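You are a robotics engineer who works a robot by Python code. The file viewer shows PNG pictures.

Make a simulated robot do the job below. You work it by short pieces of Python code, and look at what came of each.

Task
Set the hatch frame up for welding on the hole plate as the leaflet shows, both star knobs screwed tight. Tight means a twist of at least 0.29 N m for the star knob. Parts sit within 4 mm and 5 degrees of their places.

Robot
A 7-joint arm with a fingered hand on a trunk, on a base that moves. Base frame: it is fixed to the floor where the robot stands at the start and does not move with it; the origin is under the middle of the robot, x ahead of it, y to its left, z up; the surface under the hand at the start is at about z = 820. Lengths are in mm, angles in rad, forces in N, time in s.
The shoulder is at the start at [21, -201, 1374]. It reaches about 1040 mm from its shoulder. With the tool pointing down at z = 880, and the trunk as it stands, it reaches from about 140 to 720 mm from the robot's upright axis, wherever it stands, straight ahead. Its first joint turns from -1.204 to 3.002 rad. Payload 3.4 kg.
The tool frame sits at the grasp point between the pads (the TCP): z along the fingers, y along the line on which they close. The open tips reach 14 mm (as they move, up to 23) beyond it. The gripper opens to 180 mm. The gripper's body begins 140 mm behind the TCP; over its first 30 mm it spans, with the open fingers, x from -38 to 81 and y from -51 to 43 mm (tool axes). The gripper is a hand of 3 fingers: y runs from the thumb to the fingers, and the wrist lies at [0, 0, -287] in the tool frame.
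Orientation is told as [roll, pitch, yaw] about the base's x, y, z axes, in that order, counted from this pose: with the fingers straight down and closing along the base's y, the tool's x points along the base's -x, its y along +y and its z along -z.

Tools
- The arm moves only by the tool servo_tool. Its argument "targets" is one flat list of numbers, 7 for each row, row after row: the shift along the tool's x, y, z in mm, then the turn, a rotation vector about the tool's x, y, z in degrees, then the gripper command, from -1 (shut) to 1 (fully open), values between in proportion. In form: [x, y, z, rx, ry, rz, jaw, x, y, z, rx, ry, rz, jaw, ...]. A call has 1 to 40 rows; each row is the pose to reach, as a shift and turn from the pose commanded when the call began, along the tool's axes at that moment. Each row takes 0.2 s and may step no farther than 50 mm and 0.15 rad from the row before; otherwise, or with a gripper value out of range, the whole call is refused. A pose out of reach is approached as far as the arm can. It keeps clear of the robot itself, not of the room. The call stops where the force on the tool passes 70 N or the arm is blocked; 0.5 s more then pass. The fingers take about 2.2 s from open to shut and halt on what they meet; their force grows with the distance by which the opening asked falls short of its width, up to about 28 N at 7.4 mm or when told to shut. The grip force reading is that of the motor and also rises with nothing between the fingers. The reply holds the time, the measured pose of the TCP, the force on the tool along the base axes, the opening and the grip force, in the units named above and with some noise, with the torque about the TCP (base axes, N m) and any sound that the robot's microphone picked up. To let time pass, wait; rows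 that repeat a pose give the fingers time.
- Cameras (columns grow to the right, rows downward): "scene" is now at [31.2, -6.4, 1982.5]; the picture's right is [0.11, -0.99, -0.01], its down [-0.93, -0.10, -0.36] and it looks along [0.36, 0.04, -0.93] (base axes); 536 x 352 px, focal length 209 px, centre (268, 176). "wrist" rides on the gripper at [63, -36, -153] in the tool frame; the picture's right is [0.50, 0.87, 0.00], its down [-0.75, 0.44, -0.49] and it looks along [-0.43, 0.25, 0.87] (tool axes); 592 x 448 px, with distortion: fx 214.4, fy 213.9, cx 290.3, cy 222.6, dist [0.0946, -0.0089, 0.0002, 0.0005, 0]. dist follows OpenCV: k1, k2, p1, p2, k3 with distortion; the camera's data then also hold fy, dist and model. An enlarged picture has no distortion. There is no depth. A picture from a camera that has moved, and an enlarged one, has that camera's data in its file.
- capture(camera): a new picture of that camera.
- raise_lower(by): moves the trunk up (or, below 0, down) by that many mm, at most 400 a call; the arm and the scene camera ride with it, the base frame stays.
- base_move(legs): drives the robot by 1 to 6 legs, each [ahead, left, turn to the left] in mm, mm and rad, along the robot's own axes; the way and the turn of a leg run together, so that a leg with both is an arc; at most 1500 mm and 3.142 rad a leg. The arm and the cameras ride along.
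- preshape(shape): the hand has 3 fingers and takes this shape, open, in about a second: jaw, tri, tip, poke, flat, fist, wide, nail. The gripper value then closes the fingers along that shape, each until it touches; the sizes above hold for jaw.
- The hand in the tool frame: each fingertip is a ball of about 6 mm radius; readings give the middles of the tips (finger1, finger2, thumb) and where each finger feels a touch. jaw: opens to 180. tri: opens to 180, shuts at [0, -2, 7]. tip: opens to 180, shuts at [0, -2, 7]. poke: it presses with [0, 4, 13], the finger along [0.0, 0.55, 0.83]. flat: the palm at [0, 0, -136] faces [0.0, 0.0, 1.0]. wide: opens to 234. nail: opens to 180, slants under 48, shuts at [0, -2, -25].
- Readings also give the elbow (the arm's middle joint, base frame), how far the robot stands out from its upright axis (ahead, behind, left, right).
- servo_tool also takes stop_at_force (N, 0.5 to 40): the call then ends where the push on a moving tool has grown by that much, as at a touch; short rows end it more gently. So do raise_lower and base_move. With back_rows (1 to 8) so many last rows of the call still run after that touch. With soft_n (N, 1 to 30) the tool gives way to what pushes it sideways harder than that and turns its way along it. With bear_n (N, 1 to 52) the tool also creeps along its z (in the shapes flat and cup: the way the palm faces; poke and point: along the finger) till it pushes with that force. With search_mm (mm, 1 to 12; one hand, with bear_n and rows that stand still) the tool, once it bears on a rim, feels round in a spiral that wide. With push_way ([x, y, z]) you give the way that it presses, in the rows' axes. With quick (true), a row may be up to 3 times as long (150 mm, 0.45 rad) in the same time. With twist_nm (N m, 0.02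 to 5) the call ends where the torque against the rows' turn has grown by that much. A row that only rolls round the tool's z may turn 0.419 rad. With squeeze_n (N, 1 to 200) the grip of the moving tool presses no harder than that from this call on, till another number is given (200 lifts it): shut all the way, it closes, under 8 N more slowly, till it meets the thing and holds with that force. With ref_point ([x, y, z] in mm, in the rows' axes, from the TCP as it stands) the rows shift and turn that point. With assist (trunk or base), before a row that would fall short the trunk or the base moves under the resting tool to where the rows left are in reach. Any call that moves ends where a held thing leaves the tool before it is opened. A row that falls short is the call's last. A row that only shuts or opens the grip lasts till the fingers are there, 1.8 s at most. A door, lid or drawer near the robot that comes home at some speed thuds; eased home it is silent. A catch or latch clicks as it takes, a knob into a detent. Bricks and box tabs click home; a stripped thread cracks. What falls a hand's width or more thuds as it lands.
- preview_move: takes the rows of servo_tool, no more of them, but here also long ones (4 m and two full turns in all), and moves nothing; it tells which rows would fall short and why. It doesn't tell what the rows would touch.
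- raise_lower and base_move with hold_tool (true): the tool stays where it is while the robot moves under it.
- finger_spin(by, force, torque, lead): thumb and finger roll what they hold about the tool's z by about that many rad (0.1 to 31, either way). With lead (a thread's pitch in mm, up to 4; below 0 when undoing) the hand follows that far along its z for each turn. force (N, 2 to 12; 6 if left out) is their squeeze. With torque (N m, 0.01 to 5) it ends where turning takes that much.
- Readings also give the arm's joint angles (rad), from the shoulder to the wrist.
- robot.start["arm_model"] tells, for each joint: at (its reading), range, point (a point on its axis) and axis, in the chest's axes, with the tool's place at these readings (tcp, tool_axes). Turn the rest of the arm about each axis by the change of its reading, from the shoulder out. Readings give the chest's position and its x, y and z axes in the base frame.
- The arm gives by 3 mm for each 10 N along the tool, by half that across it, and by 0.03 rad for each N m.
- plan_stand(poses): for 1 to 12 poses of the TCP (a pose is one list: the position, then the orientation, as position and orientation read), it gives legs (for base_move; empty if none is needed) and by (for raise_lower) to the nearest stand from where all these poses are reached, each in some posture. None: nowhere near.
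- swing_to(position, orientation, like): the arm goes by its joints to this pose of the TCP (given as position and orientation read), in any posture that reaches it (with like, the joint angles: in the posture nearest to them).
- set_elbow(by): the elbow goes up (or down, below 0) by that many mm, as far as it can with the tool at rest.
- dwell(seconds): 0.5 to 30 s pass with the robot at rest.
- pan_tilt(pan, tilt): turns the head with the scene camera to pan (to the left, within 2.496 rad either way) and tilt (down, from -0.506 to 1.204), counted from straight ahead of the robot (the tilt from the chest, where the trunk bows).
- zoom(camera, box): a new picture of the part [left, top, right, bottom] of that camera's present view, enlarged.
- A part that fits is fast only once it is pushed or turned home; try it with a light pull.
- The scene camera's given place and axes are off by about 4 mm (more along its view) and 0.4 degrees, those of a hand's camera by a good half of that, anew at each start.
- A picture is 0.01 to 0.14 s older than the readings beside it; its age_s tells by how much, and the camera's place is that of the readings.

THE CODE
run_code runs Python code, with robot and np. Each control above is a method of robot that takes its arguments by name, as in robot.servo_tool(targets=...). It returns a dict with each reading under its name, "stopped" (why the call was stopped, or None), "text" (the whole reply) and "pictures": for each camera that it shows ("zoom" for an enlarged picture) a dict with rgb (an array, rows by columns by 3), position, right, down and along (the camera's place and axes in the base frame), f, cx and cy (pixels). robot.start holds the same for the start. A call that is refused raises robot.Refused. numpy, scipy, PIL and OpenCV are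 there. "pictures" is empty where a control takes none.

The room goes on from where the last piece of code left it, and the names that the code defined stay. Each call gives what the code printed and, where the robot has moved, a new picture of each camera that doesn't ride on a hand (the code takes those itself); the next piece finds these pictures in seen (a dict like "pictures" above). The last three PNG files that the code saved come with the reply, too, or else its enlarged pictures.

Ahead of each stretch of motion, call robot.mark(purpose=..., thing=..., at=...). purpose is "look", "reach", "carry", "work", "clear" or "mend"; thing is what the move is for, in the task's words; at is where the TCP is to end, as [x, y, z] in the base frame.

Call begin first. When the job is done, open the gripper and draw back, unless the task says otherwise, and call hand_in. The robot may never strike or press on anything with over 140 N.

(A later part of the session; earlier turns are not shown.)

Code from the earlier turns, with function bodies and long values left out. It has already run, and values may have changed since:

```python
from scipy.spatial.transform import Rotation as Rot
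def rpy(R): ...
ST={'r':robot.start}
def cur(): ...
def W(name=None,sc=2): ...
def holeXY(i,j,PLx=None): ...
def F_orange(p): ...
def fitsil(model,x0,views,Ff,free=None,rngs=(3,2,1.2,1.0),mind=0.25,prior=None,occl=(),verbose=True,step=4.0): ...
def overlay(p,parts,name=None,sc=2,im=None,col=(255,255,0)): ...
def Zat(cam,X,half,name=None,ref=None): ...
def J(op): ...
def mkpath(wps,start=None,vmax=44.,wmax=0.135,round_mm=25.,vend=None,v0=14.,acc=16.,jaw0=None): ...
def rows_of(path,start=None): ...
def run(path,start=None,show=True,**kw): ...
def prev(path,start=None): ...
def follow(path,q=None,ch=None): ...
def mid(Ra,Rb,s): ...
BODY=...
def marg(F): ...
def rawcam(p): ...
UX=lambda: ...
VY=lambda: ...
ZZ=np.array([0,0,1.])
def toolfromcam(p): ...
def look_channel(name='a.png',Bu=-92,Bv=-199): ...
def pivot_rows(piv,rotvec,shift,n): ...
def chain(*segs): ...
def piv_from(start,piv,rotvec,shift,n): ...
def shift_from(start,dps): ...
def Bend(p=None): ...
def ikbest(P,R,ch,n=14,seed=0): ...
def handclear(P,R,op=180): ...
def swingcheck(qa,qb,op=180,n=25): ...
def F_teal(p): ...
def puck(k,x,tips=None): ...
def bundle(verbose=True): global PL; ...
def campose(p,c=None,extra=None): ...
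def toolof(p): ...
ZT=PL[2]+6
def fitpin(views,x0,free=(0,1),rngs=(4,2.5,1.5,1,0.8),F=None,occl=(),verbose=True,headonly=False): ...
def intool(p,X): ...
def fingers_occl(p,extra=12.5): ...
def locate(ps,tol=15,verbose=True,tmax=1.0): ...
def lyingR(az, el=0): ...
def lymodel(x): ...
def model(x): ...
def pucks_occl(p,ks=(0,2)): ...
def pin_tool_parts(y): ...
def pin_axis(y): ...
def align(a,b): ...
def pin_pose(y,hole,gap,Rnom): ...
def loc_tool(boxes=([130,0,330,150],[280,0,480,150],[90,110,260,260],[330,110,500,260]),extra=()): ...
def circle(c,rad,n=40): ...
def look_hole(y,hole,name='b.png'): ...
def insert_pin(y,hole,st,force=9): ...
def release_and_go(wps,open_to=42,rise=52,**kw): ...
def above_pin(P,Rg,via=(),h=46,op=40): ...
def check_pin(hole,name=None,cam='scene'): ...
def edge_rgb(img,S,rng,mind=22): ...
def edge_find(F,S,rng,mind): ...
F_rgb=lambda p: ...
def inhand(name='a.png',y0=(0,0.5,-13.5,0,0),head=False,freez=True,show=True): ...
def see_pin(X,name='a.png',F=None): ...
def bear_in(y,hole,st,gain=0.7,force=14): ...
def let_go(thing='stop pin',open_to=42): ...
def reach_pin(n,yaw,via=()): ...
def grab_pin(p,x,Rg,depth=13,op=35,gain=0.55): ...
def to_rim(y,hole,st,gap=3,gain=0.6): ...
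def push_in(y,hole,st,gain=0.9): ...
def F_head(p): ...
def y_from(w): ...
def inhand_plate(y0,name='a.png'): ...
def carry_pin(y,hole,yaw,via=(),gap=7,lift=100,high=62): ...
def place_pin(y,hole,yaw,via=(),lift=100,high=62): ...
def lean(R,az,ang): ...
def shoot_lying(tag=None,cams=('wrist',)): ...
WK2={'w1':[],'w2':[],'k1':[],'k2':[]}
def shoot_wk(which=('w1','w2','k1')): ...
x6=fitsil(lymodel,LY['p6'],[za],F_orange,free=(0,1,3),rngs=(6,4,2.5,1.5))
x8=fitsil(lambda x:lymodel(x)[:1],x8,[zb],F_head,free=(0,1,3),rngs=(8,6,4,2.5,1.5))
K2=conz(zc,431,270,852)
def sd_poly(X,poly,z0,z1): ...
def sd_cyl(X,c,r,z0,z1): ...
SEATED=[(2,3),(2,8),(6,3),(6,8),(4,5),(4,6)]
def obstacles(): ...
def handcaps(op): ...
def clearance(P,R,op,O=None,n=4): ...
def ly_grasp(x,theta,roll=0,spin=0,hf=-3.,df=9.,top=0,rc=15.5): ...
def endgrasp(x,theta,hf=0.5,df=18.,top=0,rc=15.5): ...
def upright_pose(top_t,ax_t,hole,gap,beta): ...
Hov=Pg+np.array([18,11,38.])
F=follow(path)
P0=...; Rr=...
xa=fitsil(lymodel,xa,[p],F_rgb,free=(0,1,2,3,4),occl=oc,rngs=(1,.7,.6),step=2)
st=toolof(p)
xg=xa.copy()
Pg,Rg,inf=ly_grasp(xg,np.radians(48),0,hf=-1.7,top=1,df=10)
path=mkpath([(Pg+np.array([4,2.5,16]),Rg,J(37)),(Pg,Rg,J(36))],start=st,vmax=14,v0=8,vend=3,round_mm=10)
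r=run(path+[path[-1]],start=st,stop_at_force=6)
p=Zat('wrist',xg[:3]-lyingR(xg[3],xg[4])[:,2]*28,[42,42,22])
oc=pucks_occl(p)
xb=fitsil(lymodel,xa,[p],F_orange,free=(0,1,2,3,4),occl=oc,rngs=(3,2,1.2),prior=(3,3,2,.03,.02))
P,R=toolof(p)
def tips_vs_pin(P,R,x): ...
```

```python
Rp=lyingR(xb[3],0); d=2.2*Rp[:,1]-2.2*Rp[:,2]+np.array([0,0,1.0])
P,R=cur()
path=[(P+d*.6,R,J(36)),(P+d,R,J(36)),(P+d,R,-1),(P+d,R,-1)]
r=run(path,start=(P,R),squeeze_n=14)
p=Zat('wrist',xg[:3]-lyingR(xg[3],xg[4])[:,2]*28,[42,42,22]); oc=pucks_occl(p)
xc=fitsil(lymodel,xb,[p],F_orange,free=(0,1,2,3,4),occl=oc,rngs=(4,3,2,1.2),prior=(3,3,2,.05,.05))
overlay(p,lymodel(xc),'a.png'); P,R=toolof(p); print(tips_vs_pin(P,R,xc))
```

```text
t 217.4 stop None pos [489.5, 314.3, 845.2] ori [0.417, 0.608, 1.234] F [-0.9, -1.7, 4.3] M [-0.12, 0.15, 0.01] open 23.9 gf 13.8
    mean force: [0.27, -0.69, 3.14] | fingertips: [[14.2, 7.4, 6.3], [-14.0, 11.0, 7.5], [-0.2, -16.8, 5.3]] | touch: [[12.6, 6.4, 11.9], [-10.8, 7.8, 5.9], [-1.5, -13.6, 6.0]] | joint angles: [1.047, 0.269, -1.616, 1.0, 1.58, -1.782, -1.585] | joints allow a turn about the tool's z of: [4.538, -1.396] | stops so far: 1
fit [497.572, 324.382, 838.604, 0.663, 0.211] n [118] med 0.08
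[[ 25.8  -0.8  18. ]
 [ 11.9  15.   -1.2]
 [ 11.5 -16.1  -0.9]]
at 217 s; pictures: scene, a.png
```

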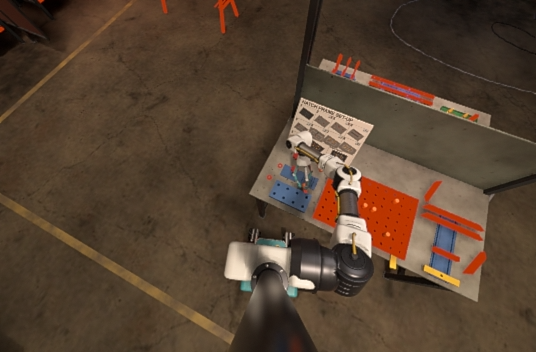

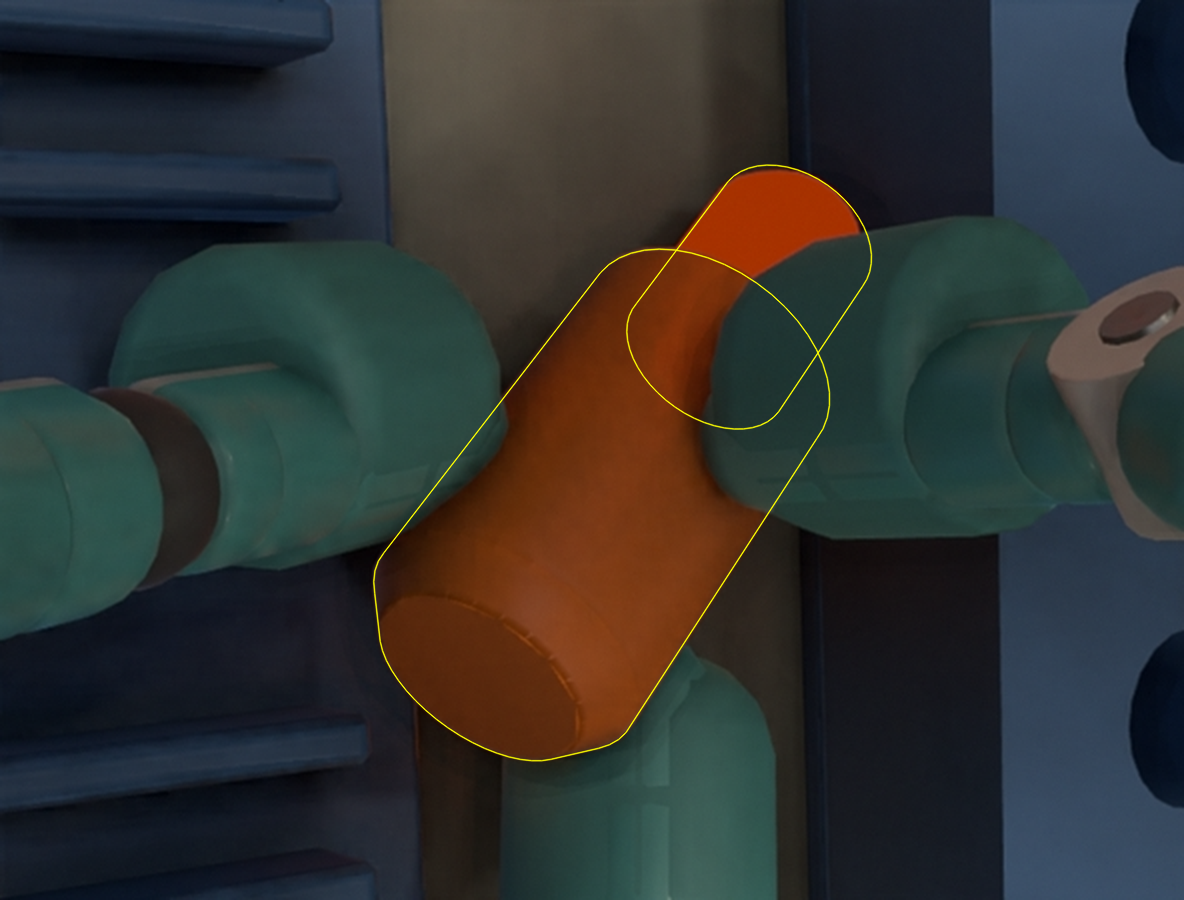

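```python
robot.mark(purpose='carry',thing='stop pin',at=[float(v) for v in holeXY(4,2)+[0,0,32]])
P,R=cur(); Pq,Rq=toolof(p)
tt=Rq.T@(xc[:3]-Pq); at=-Rq.T@lyingR(xc[3],xc[4])[:,2]; print(tt,at,np.degrees(np.arccos(at[2])))
a=lyingR(xc[3],0)[:,2]
run(mkpath([(P+a*5+[0,0,22],R,None),(P+a*6+[0,0,70],R,None)],v0=7,vend=6,vmax=22))
def pin_t(w):   # w: top (3), axis x,y components (tool frame)
    ax=np.array([w[3],w[4],np.sqrt(max(1e-6,1-w[3]**2-w[4]**2))]); return np.array(w[:3]),ax
def y_of(top,ax):
    rv=Rot.from_matrix(align(ZZ,ax)).as_rotvec(); return np.r_[top,rv[:2]]
p=Zat('wrist',cur()[0]+cur()[1]@[5,3,14],[34,34,46],'a.png')
```

```text
[-13.09  -4.67  -3.59] [0.55 0.23 0.8 ] 36.813285916806585
t 219.0 stop None pos [494.8, 320.2, 914.7] ori [0.412, 0.601, 1.23] F [0.2, 0.1, -1.6] M [-0.01, -0.03, 0.04] open 23.5 gf 14.0
    fingertips: [[8.7, 5.3, 4.2], [-16.6, 8.3, 7.0], [-0.2, -16.8, 5.3]] | touch: [[5.8, 4.3, 8.4], [-14.4, 5.8, 7.9], [-1.3, -14.5, 6.0]] | joint angles: [1.171, 0.358, -1.649, 1.206, 1.7, -1.824, -1.468] | joints allow a turn about the tool's z of: [4.538, -1.396] | stops so far: 1
at 219 s; pictures: scene, a.png
```

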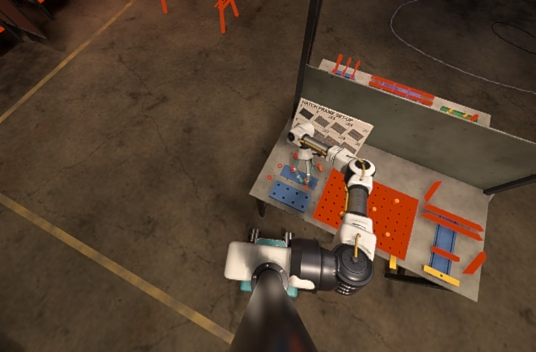

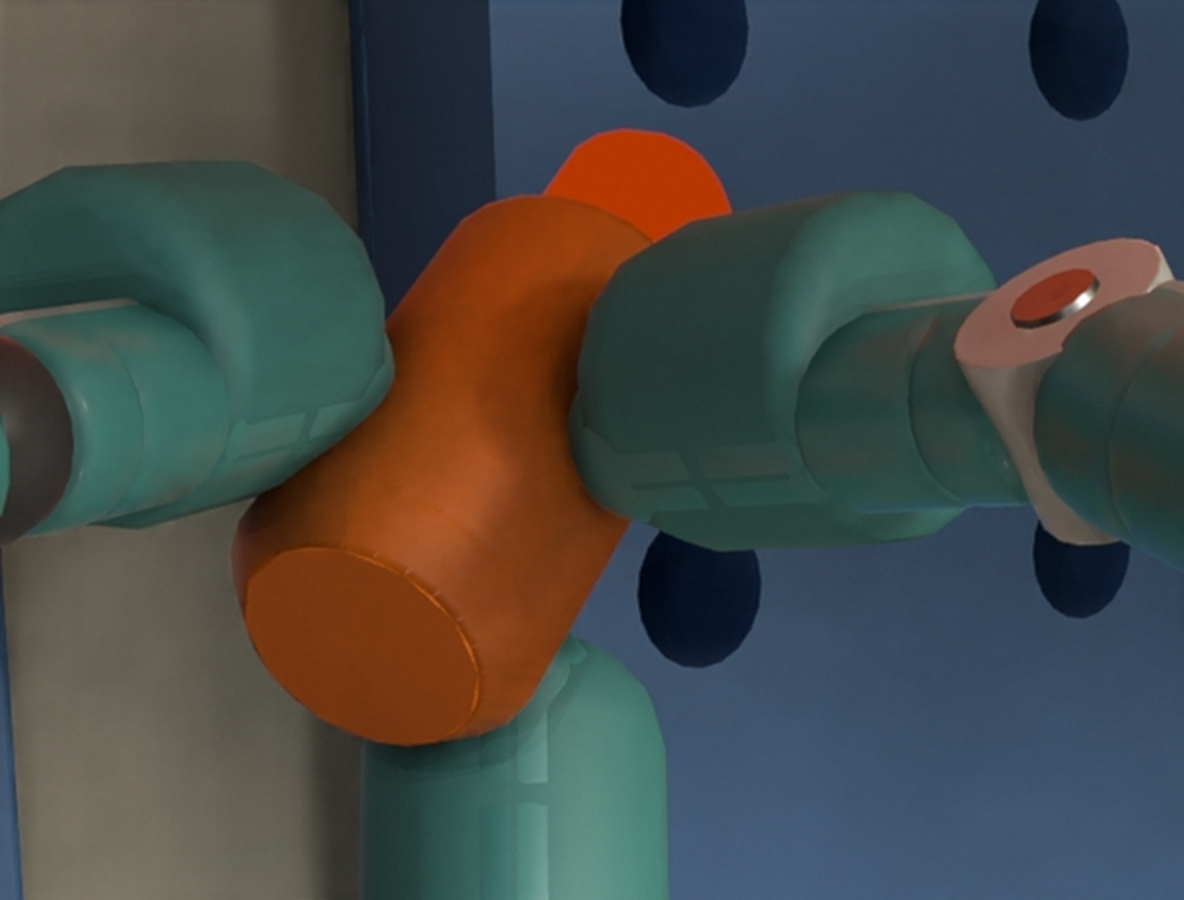

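```python
def fit_inhand(p,y0,name='a.png',rngs=(4,3,2,1.2),F=F_orange,parts=2):
    P,R=toolof(p); oc=pucks_occl(p)
    m=lambda y:[a@R.T+P for a in pin_tool_parts(y)[:parts]]; m2=lambda y:[a@R.T+P for a in pin_tool_parts(y)]
    y=fitsil(m,y0,[p],F,occl=oc,rngs=rngs,prior=(4,4,3,.1,.1),step=3)
    y=fitsil(m2,y,[p],F_rgb,occl=oc,rngs=(.9,.7,.6),prior=(3,3,2,.05,.05),step=2)
    if name: overlay(p,m2(y),name)
    ax=pin_axis(y); T=np.array(ST['r']['fingertips'])-y[:3]; al=T@ax; pe=T-np.outer(al,ax)
    ang=np.degrees(np.arctan2(pe@np.cross(ax,pe[0])/np.linalg.norm(pe[0]),pe@pe[0]/np.linalg.norm(pe[0])))
    print('top',y[:3],'axis',ax.round(3),'tilt',round(float(np.degrees(np.arccos(ax[2]))),1),'| tips from end',al.round(1),'radial',np.linalg.norm(pe,axis=1).round(1),'angles',ang.round(0))
    return y
y=fit_inhand(p,y_of(np.array([-12.5,-5.5,-6]),np.array([.40,.17,.90])),rngs=(6,4,3,2,1.2))
```

```text
fit [-11.89, -6.006, -4.58, -0.216, 0.411] n [147] med 0.04
fit [-11.05, -6.307, -6.09, -0.215, 0.402] n [221] med 0.04
top [-11.05  -6.31  -6.09] axis [0.39 0.21 0.9 ] tilt 26.1 | tips from end [19.3 12.6 12.3] radial [16.  16.  14.4] angles [ -0. 101. -97.]
at 219 s; pictures: a.png
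```

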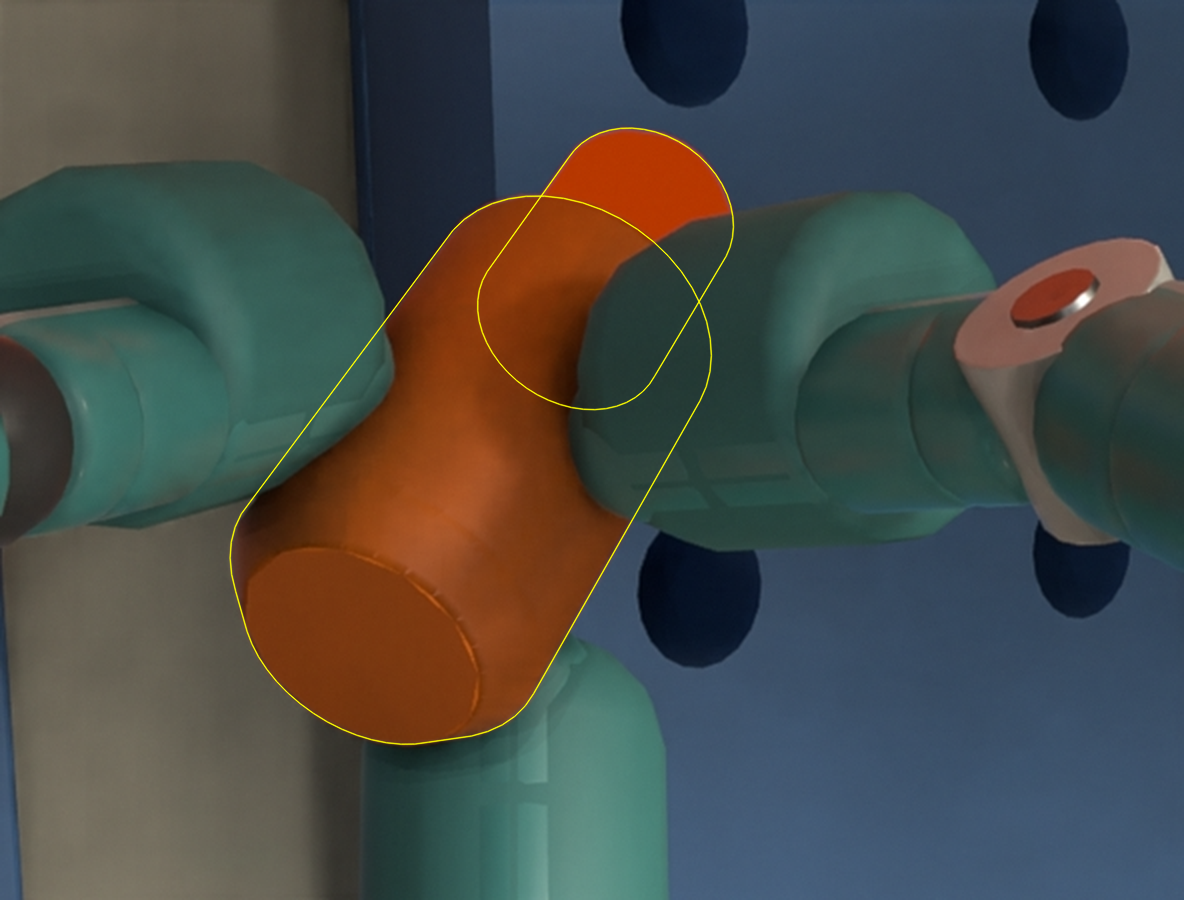

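```python
hole=(4,2); P0,Rr=cur()
Ph,Rh=pin_pose(y,hole,14,Rr); w_=-Rh[:,2]; print(Ph,rpy(Rh),'beta',np.degrees(np.arctan2(w_[1],w_[0])))
for be in (212,190,170,150):
    Ph,Rh=upright_pose(y[:3],pin_axis(y),hole,14,np.radians(be)); Pi,_=upright_pose(y[:3],pin_axis(y),hole,-20,np.radians(be))
    path=mkpath([(P0+[4,-25,45],mid(Rr,Rh,.2),None),(Ph+[0,22,45],mid(Rr,Rh,.9),None),(Ph+[0,0,12],Rh,None),(Ph,Rh,None)],round_mm=30,v0=10,vend=3)
    F=follow(path+[(Pi,Rh,-1)]); print(be,len(path),marg(F).round(2),F[:,7].max().round(1),F[-1,:7].round(2),clearance(Pi,Rh,42,n=3),[round((P+R@(y[:3]+60*pin_axis(y)))[2]) for P,R,j in path])
```

```text
[497.08 113.97 924.92] [-0.23 -0.4   1.15] beta -144.65498601437054
212 12 [1.67 0.83 0.81 0.15 1.15 0.24 1.56] 0.0 [ 0.69  1.47 -1.72  2.16  0.17 -0.58 -0.83] {'plate': 4.5, 'pin63': 9.5, 'bench': 46.5} [896, 911, 922, 920, 919, 918, 918, 919, 915, 898, 883, 876]
190 13 [1.66 0.83 0.81 0.11 1.14 0.24 1.57] 0.0 [ 0.67  1.39 -1.71  2.22  0.1  -0.88 -0.41] {'plate': 4.5, 'pin63': 18.4, 'bench': 46.5} [895, 909, 922, 921, 919, 918, 918, 918, 919, 913, 896, 882, 876]
170 14 [1.65 0.82 0.81 0.11 1.14 0.24 1.58] 0.0 [ 0.71  1.28 -1.72  2.24  0.17 -1.16 -0.11] {'plate': 4.5, 'pin63': 46.1, 'bench': 46.5} [894, 907, 921, 922, 920, 919, 918, 918, 919, 919, 912, 895, 882, 876]
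150 15 [1.63 0.81 0.78 0.14 1.13 0.23 1.58] 0.0 [ 0.8   1.17 -1.75  2.23  0.32 -1.39  0.19] {'plate': 4.5, 'bench': 46.5, 'stud4': 61.5} [894, 906, 920, 923, 921, 920, 919, 919, 918, 919, 919, 911, 895, 882, 876]
at 219 s; pictures: none, as the robot has not moved
```

```python
Ph,Rh=upright_pose(y[:3],pin_axis(y),hole,14,np.radians(178))
path=mkpath([(P0+[4,-25,40],mid(Rr,Rh,.2),None),(Ph+[0,22,42],mid(Rr,Rh,.9),None),(Ph+[0,0,12],Rh,None),(Ph,Rh,None)],round_mm=30,v0=10,vend=3)
t=robot.preview_move(targets=rows_of(path))['text'].split('\n')[0]; assert 'short' not in t,t
run(path+[path[-1]])
p=Zat('wrist',cur()[0]+cur()[1]@[3,2,16],[30,30,48])
y2=fit_inhand(p,y,F=F_head,parts=1,rngs=(4,3,2,1.2))
st=look_hole(y2,hole,'b.png')
```

```text
t 222.3 stop None pos [495.7, 119.2, 925.1] ori [-0.228, -0.394, 0.505] F [0.9, 0.8, -1.9] M [0.01, 0.03, -0.03] open 23.3 gf 14.6
    fingertips: [[9.5, 5.3, 4.8], [-15.4, 8.5, 6.3], [-0.5, -17.8, 5.8]] | touch: [[6.3, 3.3, 7.7], [-13.1, 5.0, 6.9], [-1.0, -15.8, 6.1]] | joint angles: [0.834, 1.367, -1.799, 2.34, 0.204, -1.126, -0.255] | joints allow a turn about the tool's z of: [3.316, -2.793] | stops so far: 1
fit [-10.161, -7.233, -6.111, -0.225, 0.359] n [88] med 0.08
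fit [-10.613, -6.756, -5.591, -0.201, 0.387] n [121] med 0.04
top [-10.61  -6.76  -5.59] axis [0.38 0.19 0.91] tilt 25.0 | tips from end [19.3 12.  12. ] radial [16.9 15.9 14.5] angles [  -0.   94. -100.]
located by 9 holes: shift [ 0.74 -0.88  0.01] turn [ 1.3 -0.2  1.7] mrad; rms 0.05
tip - hole [ 1.33 -1.82 14.27] axis [0.015, -0.008, -1.0]
at 222 s; pictures: scene, a.png, b.png
```

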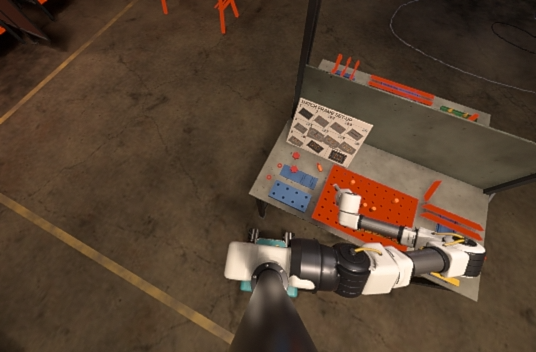

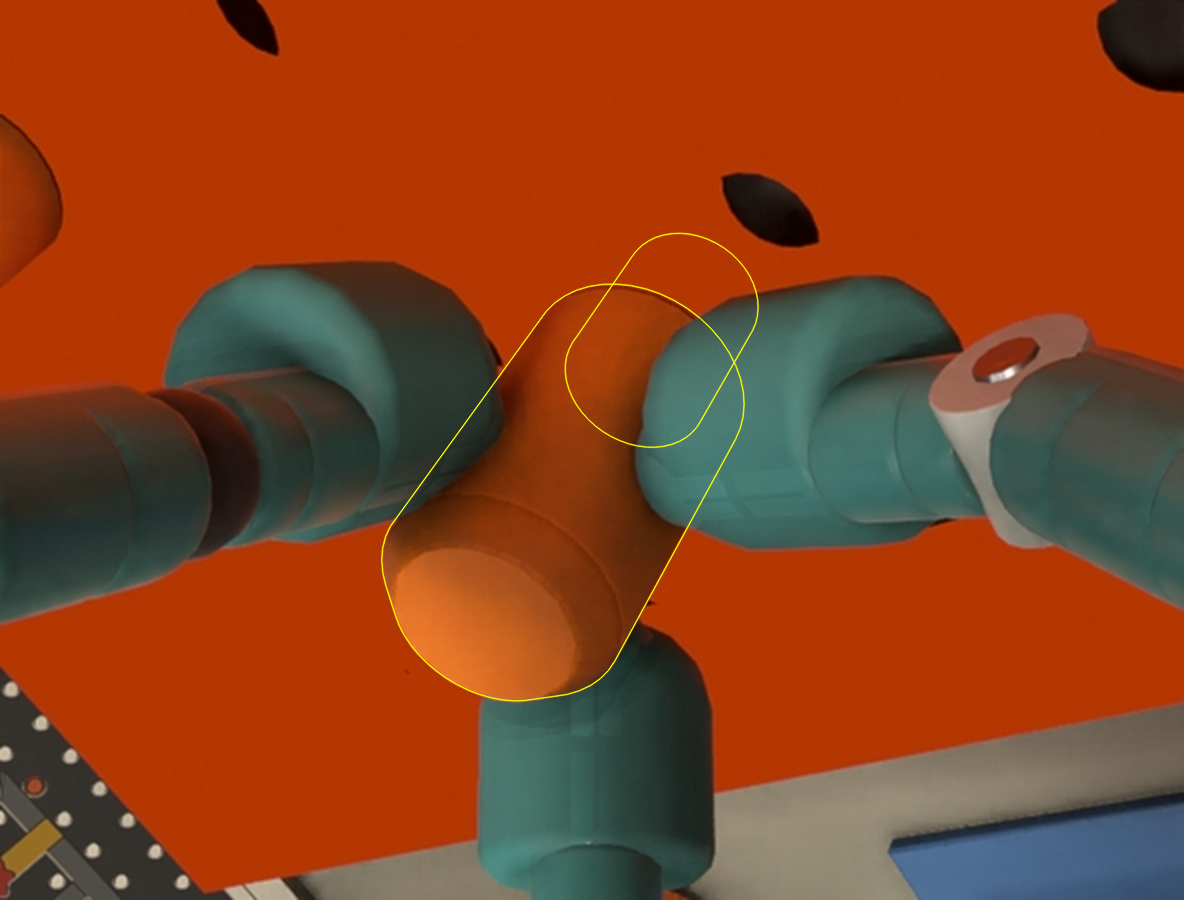

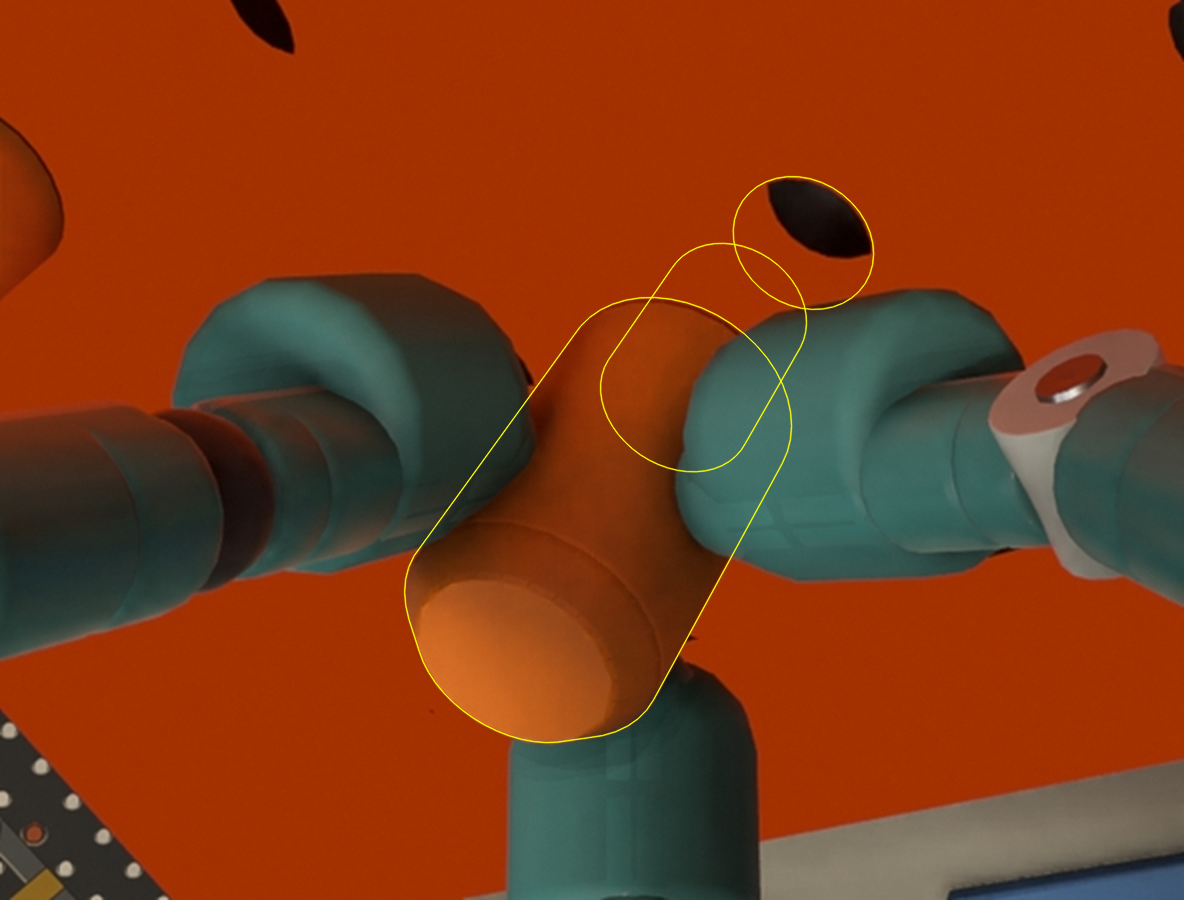

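```python
to_rim(y2,hole,st,gap=2.5,gain=0.7)
p=Zat('wrist',cur()[0]+cur()[1]@[3,2,16],[30,30,48])
y3=fit_inhand(p,y2,name=None,F=F_head,parts=1,rngs=(2,1.2))
st=look_hole(y3,hole,'b.png')
q=Zat('scene',holeXY(*hole)+[0,0,30],[60,60,40]); zp=[Zat('scene',holeXY(*h),[90,90,10]) for h in ((2,2),(6,1),(2,5))]; locate(zp+[q])
overlay(q,[a@st[1].T+st[0] for a in pin_tool_parts(y3)],'a.png')
```

```text
t 223.6 stop None pos [495.5, 119.6, 913.1] ori [-0.214, -0.385, 0.501] F [0.3, -1.5, -0.9] M [0.01, 0.02, -0.02] open 23.0 gf 14.3
    fingertips: [[10.0, 6.0, 5.3], [-15.4, 8.5, 6.3], [-0.1, -17.7, 7.5]] | touch: [[5.8, 3.2, 6.5], [-12.9, 5.4, 6.8], [-1.1, -14.8, 6.1]] | joint angles: [0.824, 1.351, -1.801, 2.314, 0.206, -1.105, -0.25] | joints allow a turn about the tool's z of: [3.316, -2.967] | stops so far: 1
fit [-11.058, -6.728, -4.425, -0.218, 0.373] n [93] med 0.07
fit [-10.252, -6.63, -5.684, -0.195, 0.364] n [146] med 0.04
top [-10.25  -6.63  -5.68] axis [0.35 0.19 0.92] tilt 23.7 | tips from end [19.6 12.  13.6] radial [17.5 16.  14.7] angles [   0.   94. -103.]
located by 7 holes: shift [1.25 0.08 0.09] turn [0.3 0.4 0.8] mrad; rms 0.06
tip - hole [ 1.25 -0.34  2.16] axis [0.026, 0.001, -1.0]
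located by 25 holes: shift [-0.12 -0.6   0.59] turn [ 0.2 -0.6  0. ] mrad; rms 0.09
at 224 s; pictures: scene, b.png, a.png
```

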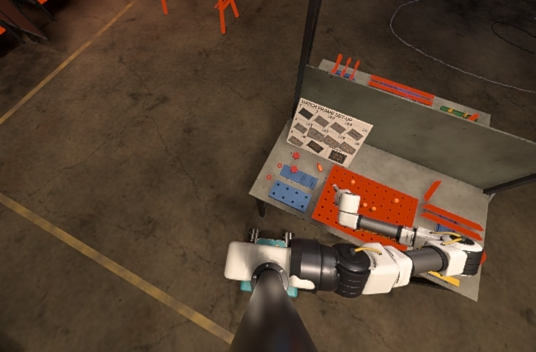

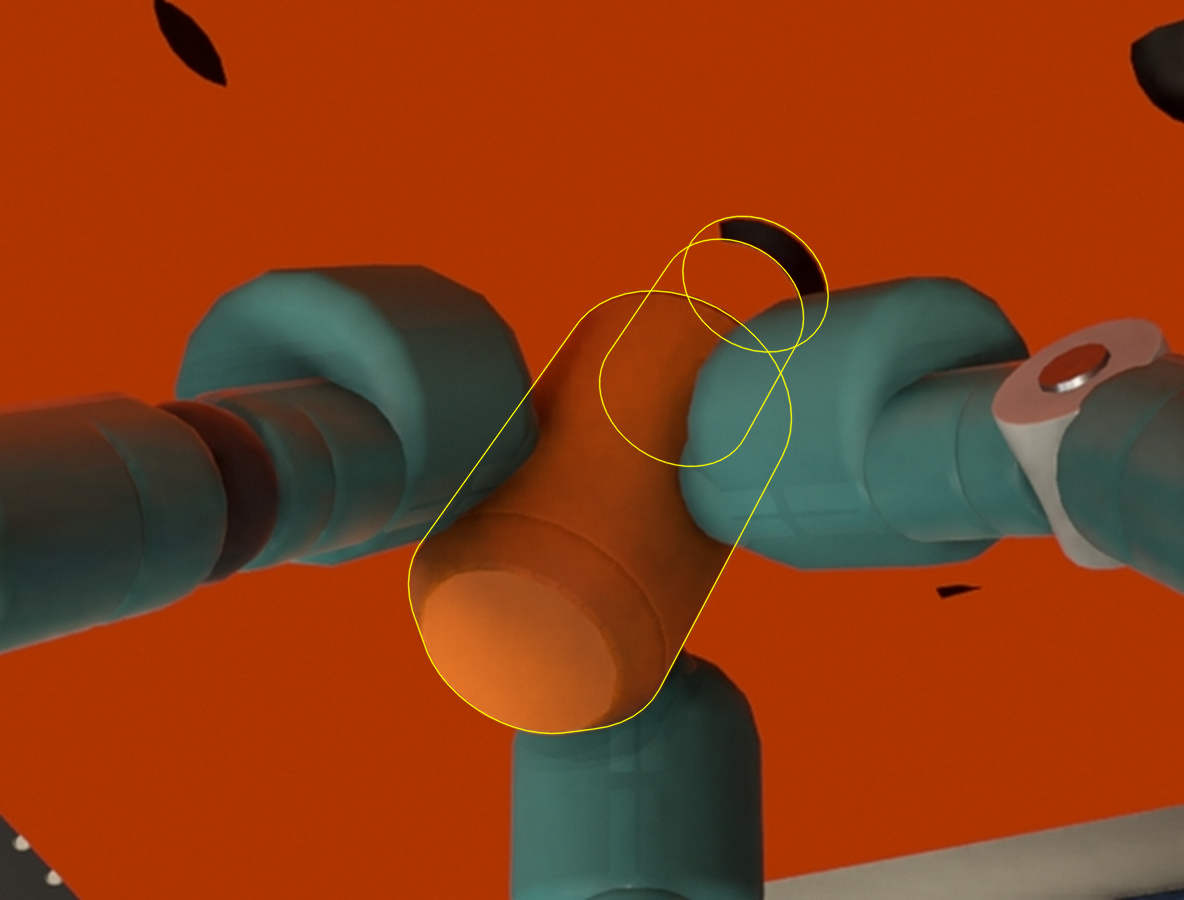

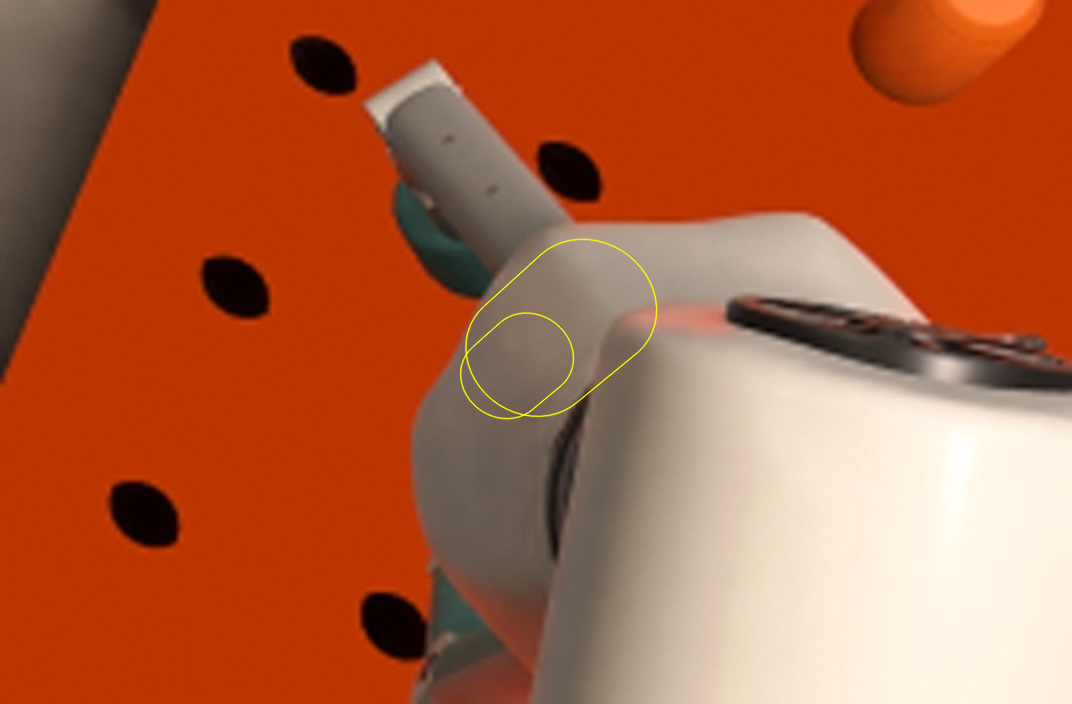

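```python
def push_in2(y,hole,st,gain=0.9,force=7):
    P,R=st; X=holeXY(*hole); X[2]=ZT; e=P+R@(y[:3]+60*pin_axis(y))-X; g=e[2]; e[2]=0
    Pt,Rt=pin_pose(y,hole,0,R); Pt=Pt+(1-gain)*e
    r=run([(Pt+ZZ*h,Rt,-1) for h in (g*.8,g*.3,-2,-6,-10,-14,-18,-21,-23,-24.5)],start=st,stop_at_force=force)
    p=Zat('wrist',cur()[0]+cur()[1]@[3,2,16],[30,30,48])
    y=fit_inhand(p,y,name=None,F=F_head,parts=1,rngs=(3,2,1.2))
    st=look_hole(y,hole,'c.png'); P,R=st
    return y,st,ZT-(P+R@(y[:3]+60*pin_axis(y)))[2]
y4,st,dep=push_in2(y3,hole,st); print(dep)
```

```text
t 226.3 stop stopped in row 10: the force on the tool changed by as much as was asked; the commanded pose now lies on the row's line, as far along as the tool got pos [495.2, 120.4, 892.0] ori [-0.2, -0.366, 0.494] F [1.4, -1.1, 0.2] M [0.01, 0.0, 0.01] open 23.4 gf 14.1
    fingertips: [[8.9, 5.0, 5.3], [-15.4, 8.5, 6.3], [-0.2, -18.4, 6.2]] | touch: [[6.5, 2.3, 7.0], [-13.2, 5.1, 6.5], [-1.1, -14.5, 5.6]] | joint angles: [0.801, 1.321, -1.799, 2.258, 0.216, -1.07, -0.25] | joints allow a turn about the tool's z of: [5.061, -2.967] | stops so far: 1 | stopped in row 10: the force on the tool changed by as much as was asked; the commanded pose now lies on the row's line, as far along as the tool got
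fit [-10.344, -7.064, -5.717, -0.204, 0.338] n [87] med 0.06
fit [-10.788, -6.66, -5.248, -0.192, 0.37] n [120] med 0.03
top [-10.79  -6.66  -5.25] axis [0.36 0.19 0.91] tilt 23.9 | tips from end [18.9 11.7 12.1] radial [16.7 15.7 15.3] angles [  0.  93. -98.]
located by 8 holes: shift [ 0.06 -0.38  0.23] turn [1.4 0.6 1.7] mrad; rms 0.07
tip - hole [  0.16   0.09 -20.35] axis [-0.003, -0.0, -1.0]
20.35072482564499
at 226 s; pictures: scene, c.png
```

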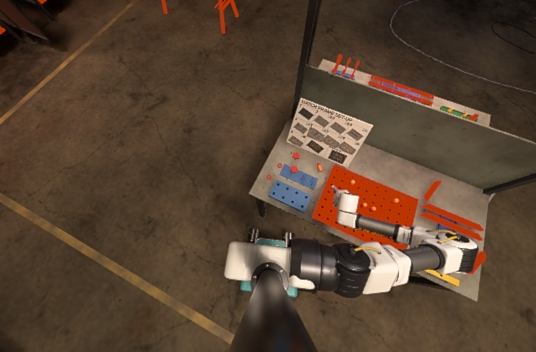

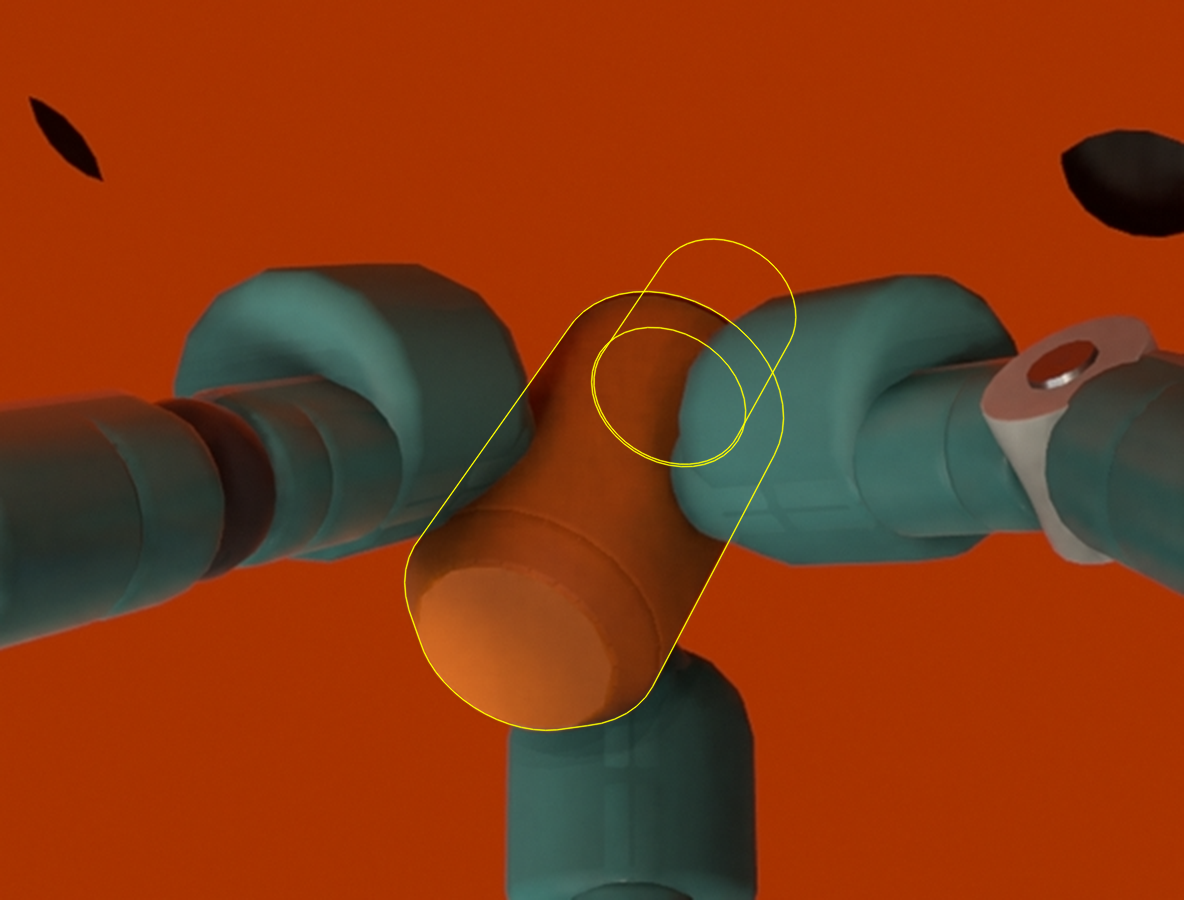

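```python
SEATED.append((4,2))
def tip_gap(P,R,op,x):
    r=op/2+6.2; T=np.array([[r*np.cos(a_),r*np.sin(a_),7] for a_ in np.radians([30,150,270])])@R.T+P
    Rp=lyingR(x[3],x[4]); Y=(T-x[:3])@Rp
    return np.minimum(sd_cyl(Y,[0,0],12,-40,0),sd_cyl(Y,[0,0],7.85,-60,-40))-6.2
for th in (18,22,25,28,31,34):
  for ro in (0,5):
    P,R,inf=ly_grasp(x6,np.radians(th),np.radians(ro),hf=-2,df=8.5,top=1)
    op=next(o for o in range(36,100,2) if tip_gap(P,R,o,x6).min()>1)
    print(th,ro,op,np.round(inf,1),clearance(P,R,op,n=2),clearance(P,R,24,n=1))
```

```text
18 0 80 [17.7 47.8 62.4] {'plate': -3.1, 'bench': -0.6} {'bench': 3.7}
18 5 80 [17.7 47.8 62.4] {'bench': -4.1, 'plate': 0.8} {'bench': 2.4}
22 0 62 [17.7 37.8 51.8] {'plate': -0.7, 'bench': 0.1} {'bench': 3.7}
22 5 62 [17.7 37.8 51.8] {'bench': -2.6, 'plate': 3.4} {'bench': 2.3}
25 0 54 [17.7 32.5 46. ] {'plate': -1.9, 'bench': 0.5} {'bench': 3.7}
25 5 54 [17.7 32.5 46. ] {'bench': -2.0, 'plate': 2.3} {'bench': 2.3}
28 0 54 [17.7 28.4 41.4] {'plate': -3.9, 'bench': 0.2} {'plate': 1.4}
28 5 54 [17.7 28.4 41.4] {'bench': -2.3, 'plate': 0.0} {'bench': 2.3}
31 0 50 [17.7 25.1 37.6] {'plate': -6.0, 'bench': 0.3} {'plate': -1.1}
31 5 50 [17.7 25.1 37.6] {'plate': -2.1, 'bench': -2.0} {'bench': 2.3}
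34 0 46 [17.7 22.4 34.4] {'plate': -6.0, 'bench': 0.6} {'plate': -3.6}
34 5 46 [17.7 22.4 34.4] {'plate': -2.1, 'bench': -1.6} {'plate': 0.4}
at 226 s; pictures: none, as the robot has not moved
```

```python
P0,Rr=cur()
Pe,Re=endgrasp(x6,np.radians(4),hf=-1.,df=20,top=1); print(Pe,rpy(Re),clearance(Pe,Re,40))
p1=mkpath([(P0+[0,0,55],Rr,None),(np.array([575,205,940]),mid(Rr,Re,.7),None),(Pe+[0,0,70],Re,J(40)),(Pe+[0,0,36],Re,J(40))],round_mm=36,v0=9,vend=5,jaw0=J(38))
F1=follow(p1); print(len(p1),marg(F1).round(2),F1[:,7].max().round(2)); print([min(clearance(P,R,40).items(),key=lambda kv:kv[1]) for P,R,j in p1])
for az in (-165,-175,175):
    xn=np.array([620,285,832,np.radians(az),0]); Pn,Rn=endgrasp(xn,np.radians(4),hf=-1.,df=20,top=1)
    Pa,Ra,_=ly_grasp(xn,np.radians(46),0,hf=-2,df=10,top=0)
    p2=mkpath([(Pe,Re,None),(Pn,Rn,None),(Pn+[0,0,35],Rn,None),(Pa+[-15,0,35],Ra,None),(Pa,Ra,None),(Pa+[0,0,110],Ra,None)],start=p1[-1][:2],round_mm=5)
    F2=follow(p2,F1[-1,:7]); print(az,len(p2),marg(F2).round(2),F2[:,7].max().round(2),F2[-1,:7].round(2),rpy(Ra).round(2),clearance(Pa,Ra,38))
```

```text
[630.9  255.94 837.35] [-0.03 -0.06  1.24] {'bench': 2.3, 'plate': 21.4, 'tray': 33.2, 'leaf': 48.2}
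12 [1.9  1.18 0.81 0.17 1.72 0.8  1.39] 0.0
[('pin42', 4.6), ('pin42', 16.0), ('pin42', 23.5), ('pin42', 25.8), ('pin42', 36.4), ('pin42', 53.2), ('plate', 58.7), ('plate', 50.1), ('plate', 46.7), ('plate', 42.4), ('plate', 38.3), ('plate', 37.4)]
-165 20 [1.81 1.12 0.91 0.49 1.75 0.75 1.38] 0.0 [ 0.73  1.01 -1.55  2.03 -0.06 -1.05 -1.51] [-0.8   0.    1.83] {'bench': 1.1, 'plate': 14.6, 'tray': 23.6, 'k2': 50.0}
-175 22 [1.86 1.12 0.85 0.49 1.75 0.73 1.38] 0.0 [ 0.76  0.93 -1.58  2.02 -0.04 -1.25 -1.39] [-0.8   0.    1.66] {'bench': 1.1, 'plate': 21.8, 'tray': 24.7, 'k2': 39.3}
175 23 [1.92 1.12 0.79 0.52 1.75 0.58 1.38] 0.0 [ 0.8   0.85 -1.61  2.    0.02 -1.43 -1.27] [-0.8   0.    1.48] {'bench': 1.1, 'tray': 24.8, 'plate': 30.6, 'k2': 31.0}
at 226 s; pictures: none, as the robot has not moved
```

```python
let_go(open_to=39)
robot.mark(purpose='mend',thing='stop pin that lies too near the plate',at=[float(v) for v in Pe])
P0,Rr=cur()
p1=mkpath([(P0+[0,0,55],Rr,None),(np.array([575,205,940]),mid(Rr,Re,.7),None),(Pe+[0,0,70],Re,J(42)),(Pe+[0,0,36],Re,J(42))],round_mm=36,v0=9,vend=5)
run(p1)
def see_lying(x0,name='a.png',free=(0,1,2,3)):
    p=Zat('wrist',x0[:3]-lyingR(x0[3],x0[4])[:,2]*28,[44,44,20]); oc=pucks_occl(p)
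    x=fitsil(lymodel,x0,[p],F_orange,free=(0,1,3),occl=oc,rngs=(6,4,3,2),verbose=False)
    x=fitsil(lymodel,x,[p],F_orange,free=free,occl=oc,rngs=(1.5,1,.8),prior=(3,3,2,.05,.05),step=3)
    overlay(p,lymodel(x),name); return p,x
p,xa=see_lying(x6); w=W('w.png'); check_pin((4,2),'c.png')
```

```text
t 230.5 stop None pos [630.6, 255.3, 871.1] ori [-0.032, -0.059, 1.243] F [-0.3, -0.1, 0.3] M [0.01, 0.03, 0.04] open 39.7 gf 0.0
    fingertips: [[22.7, 14.0, 7.6], [-22.9, 13.6, 6.7], [0.2, -26.8, 7.5]] | joint angles: [1.147, 0.84, -1.707, 1.677, 1.176, -1.108, -1.555] | joints allow a turn about the tool's z of: [5.934, -1.396] | stops so far: 1
fit [621.77, 249.27, 832.055, -2.426, 0.0] n [210] med 0.06
at 231 s; pictures: scene, a.png, w.png, c.png
```

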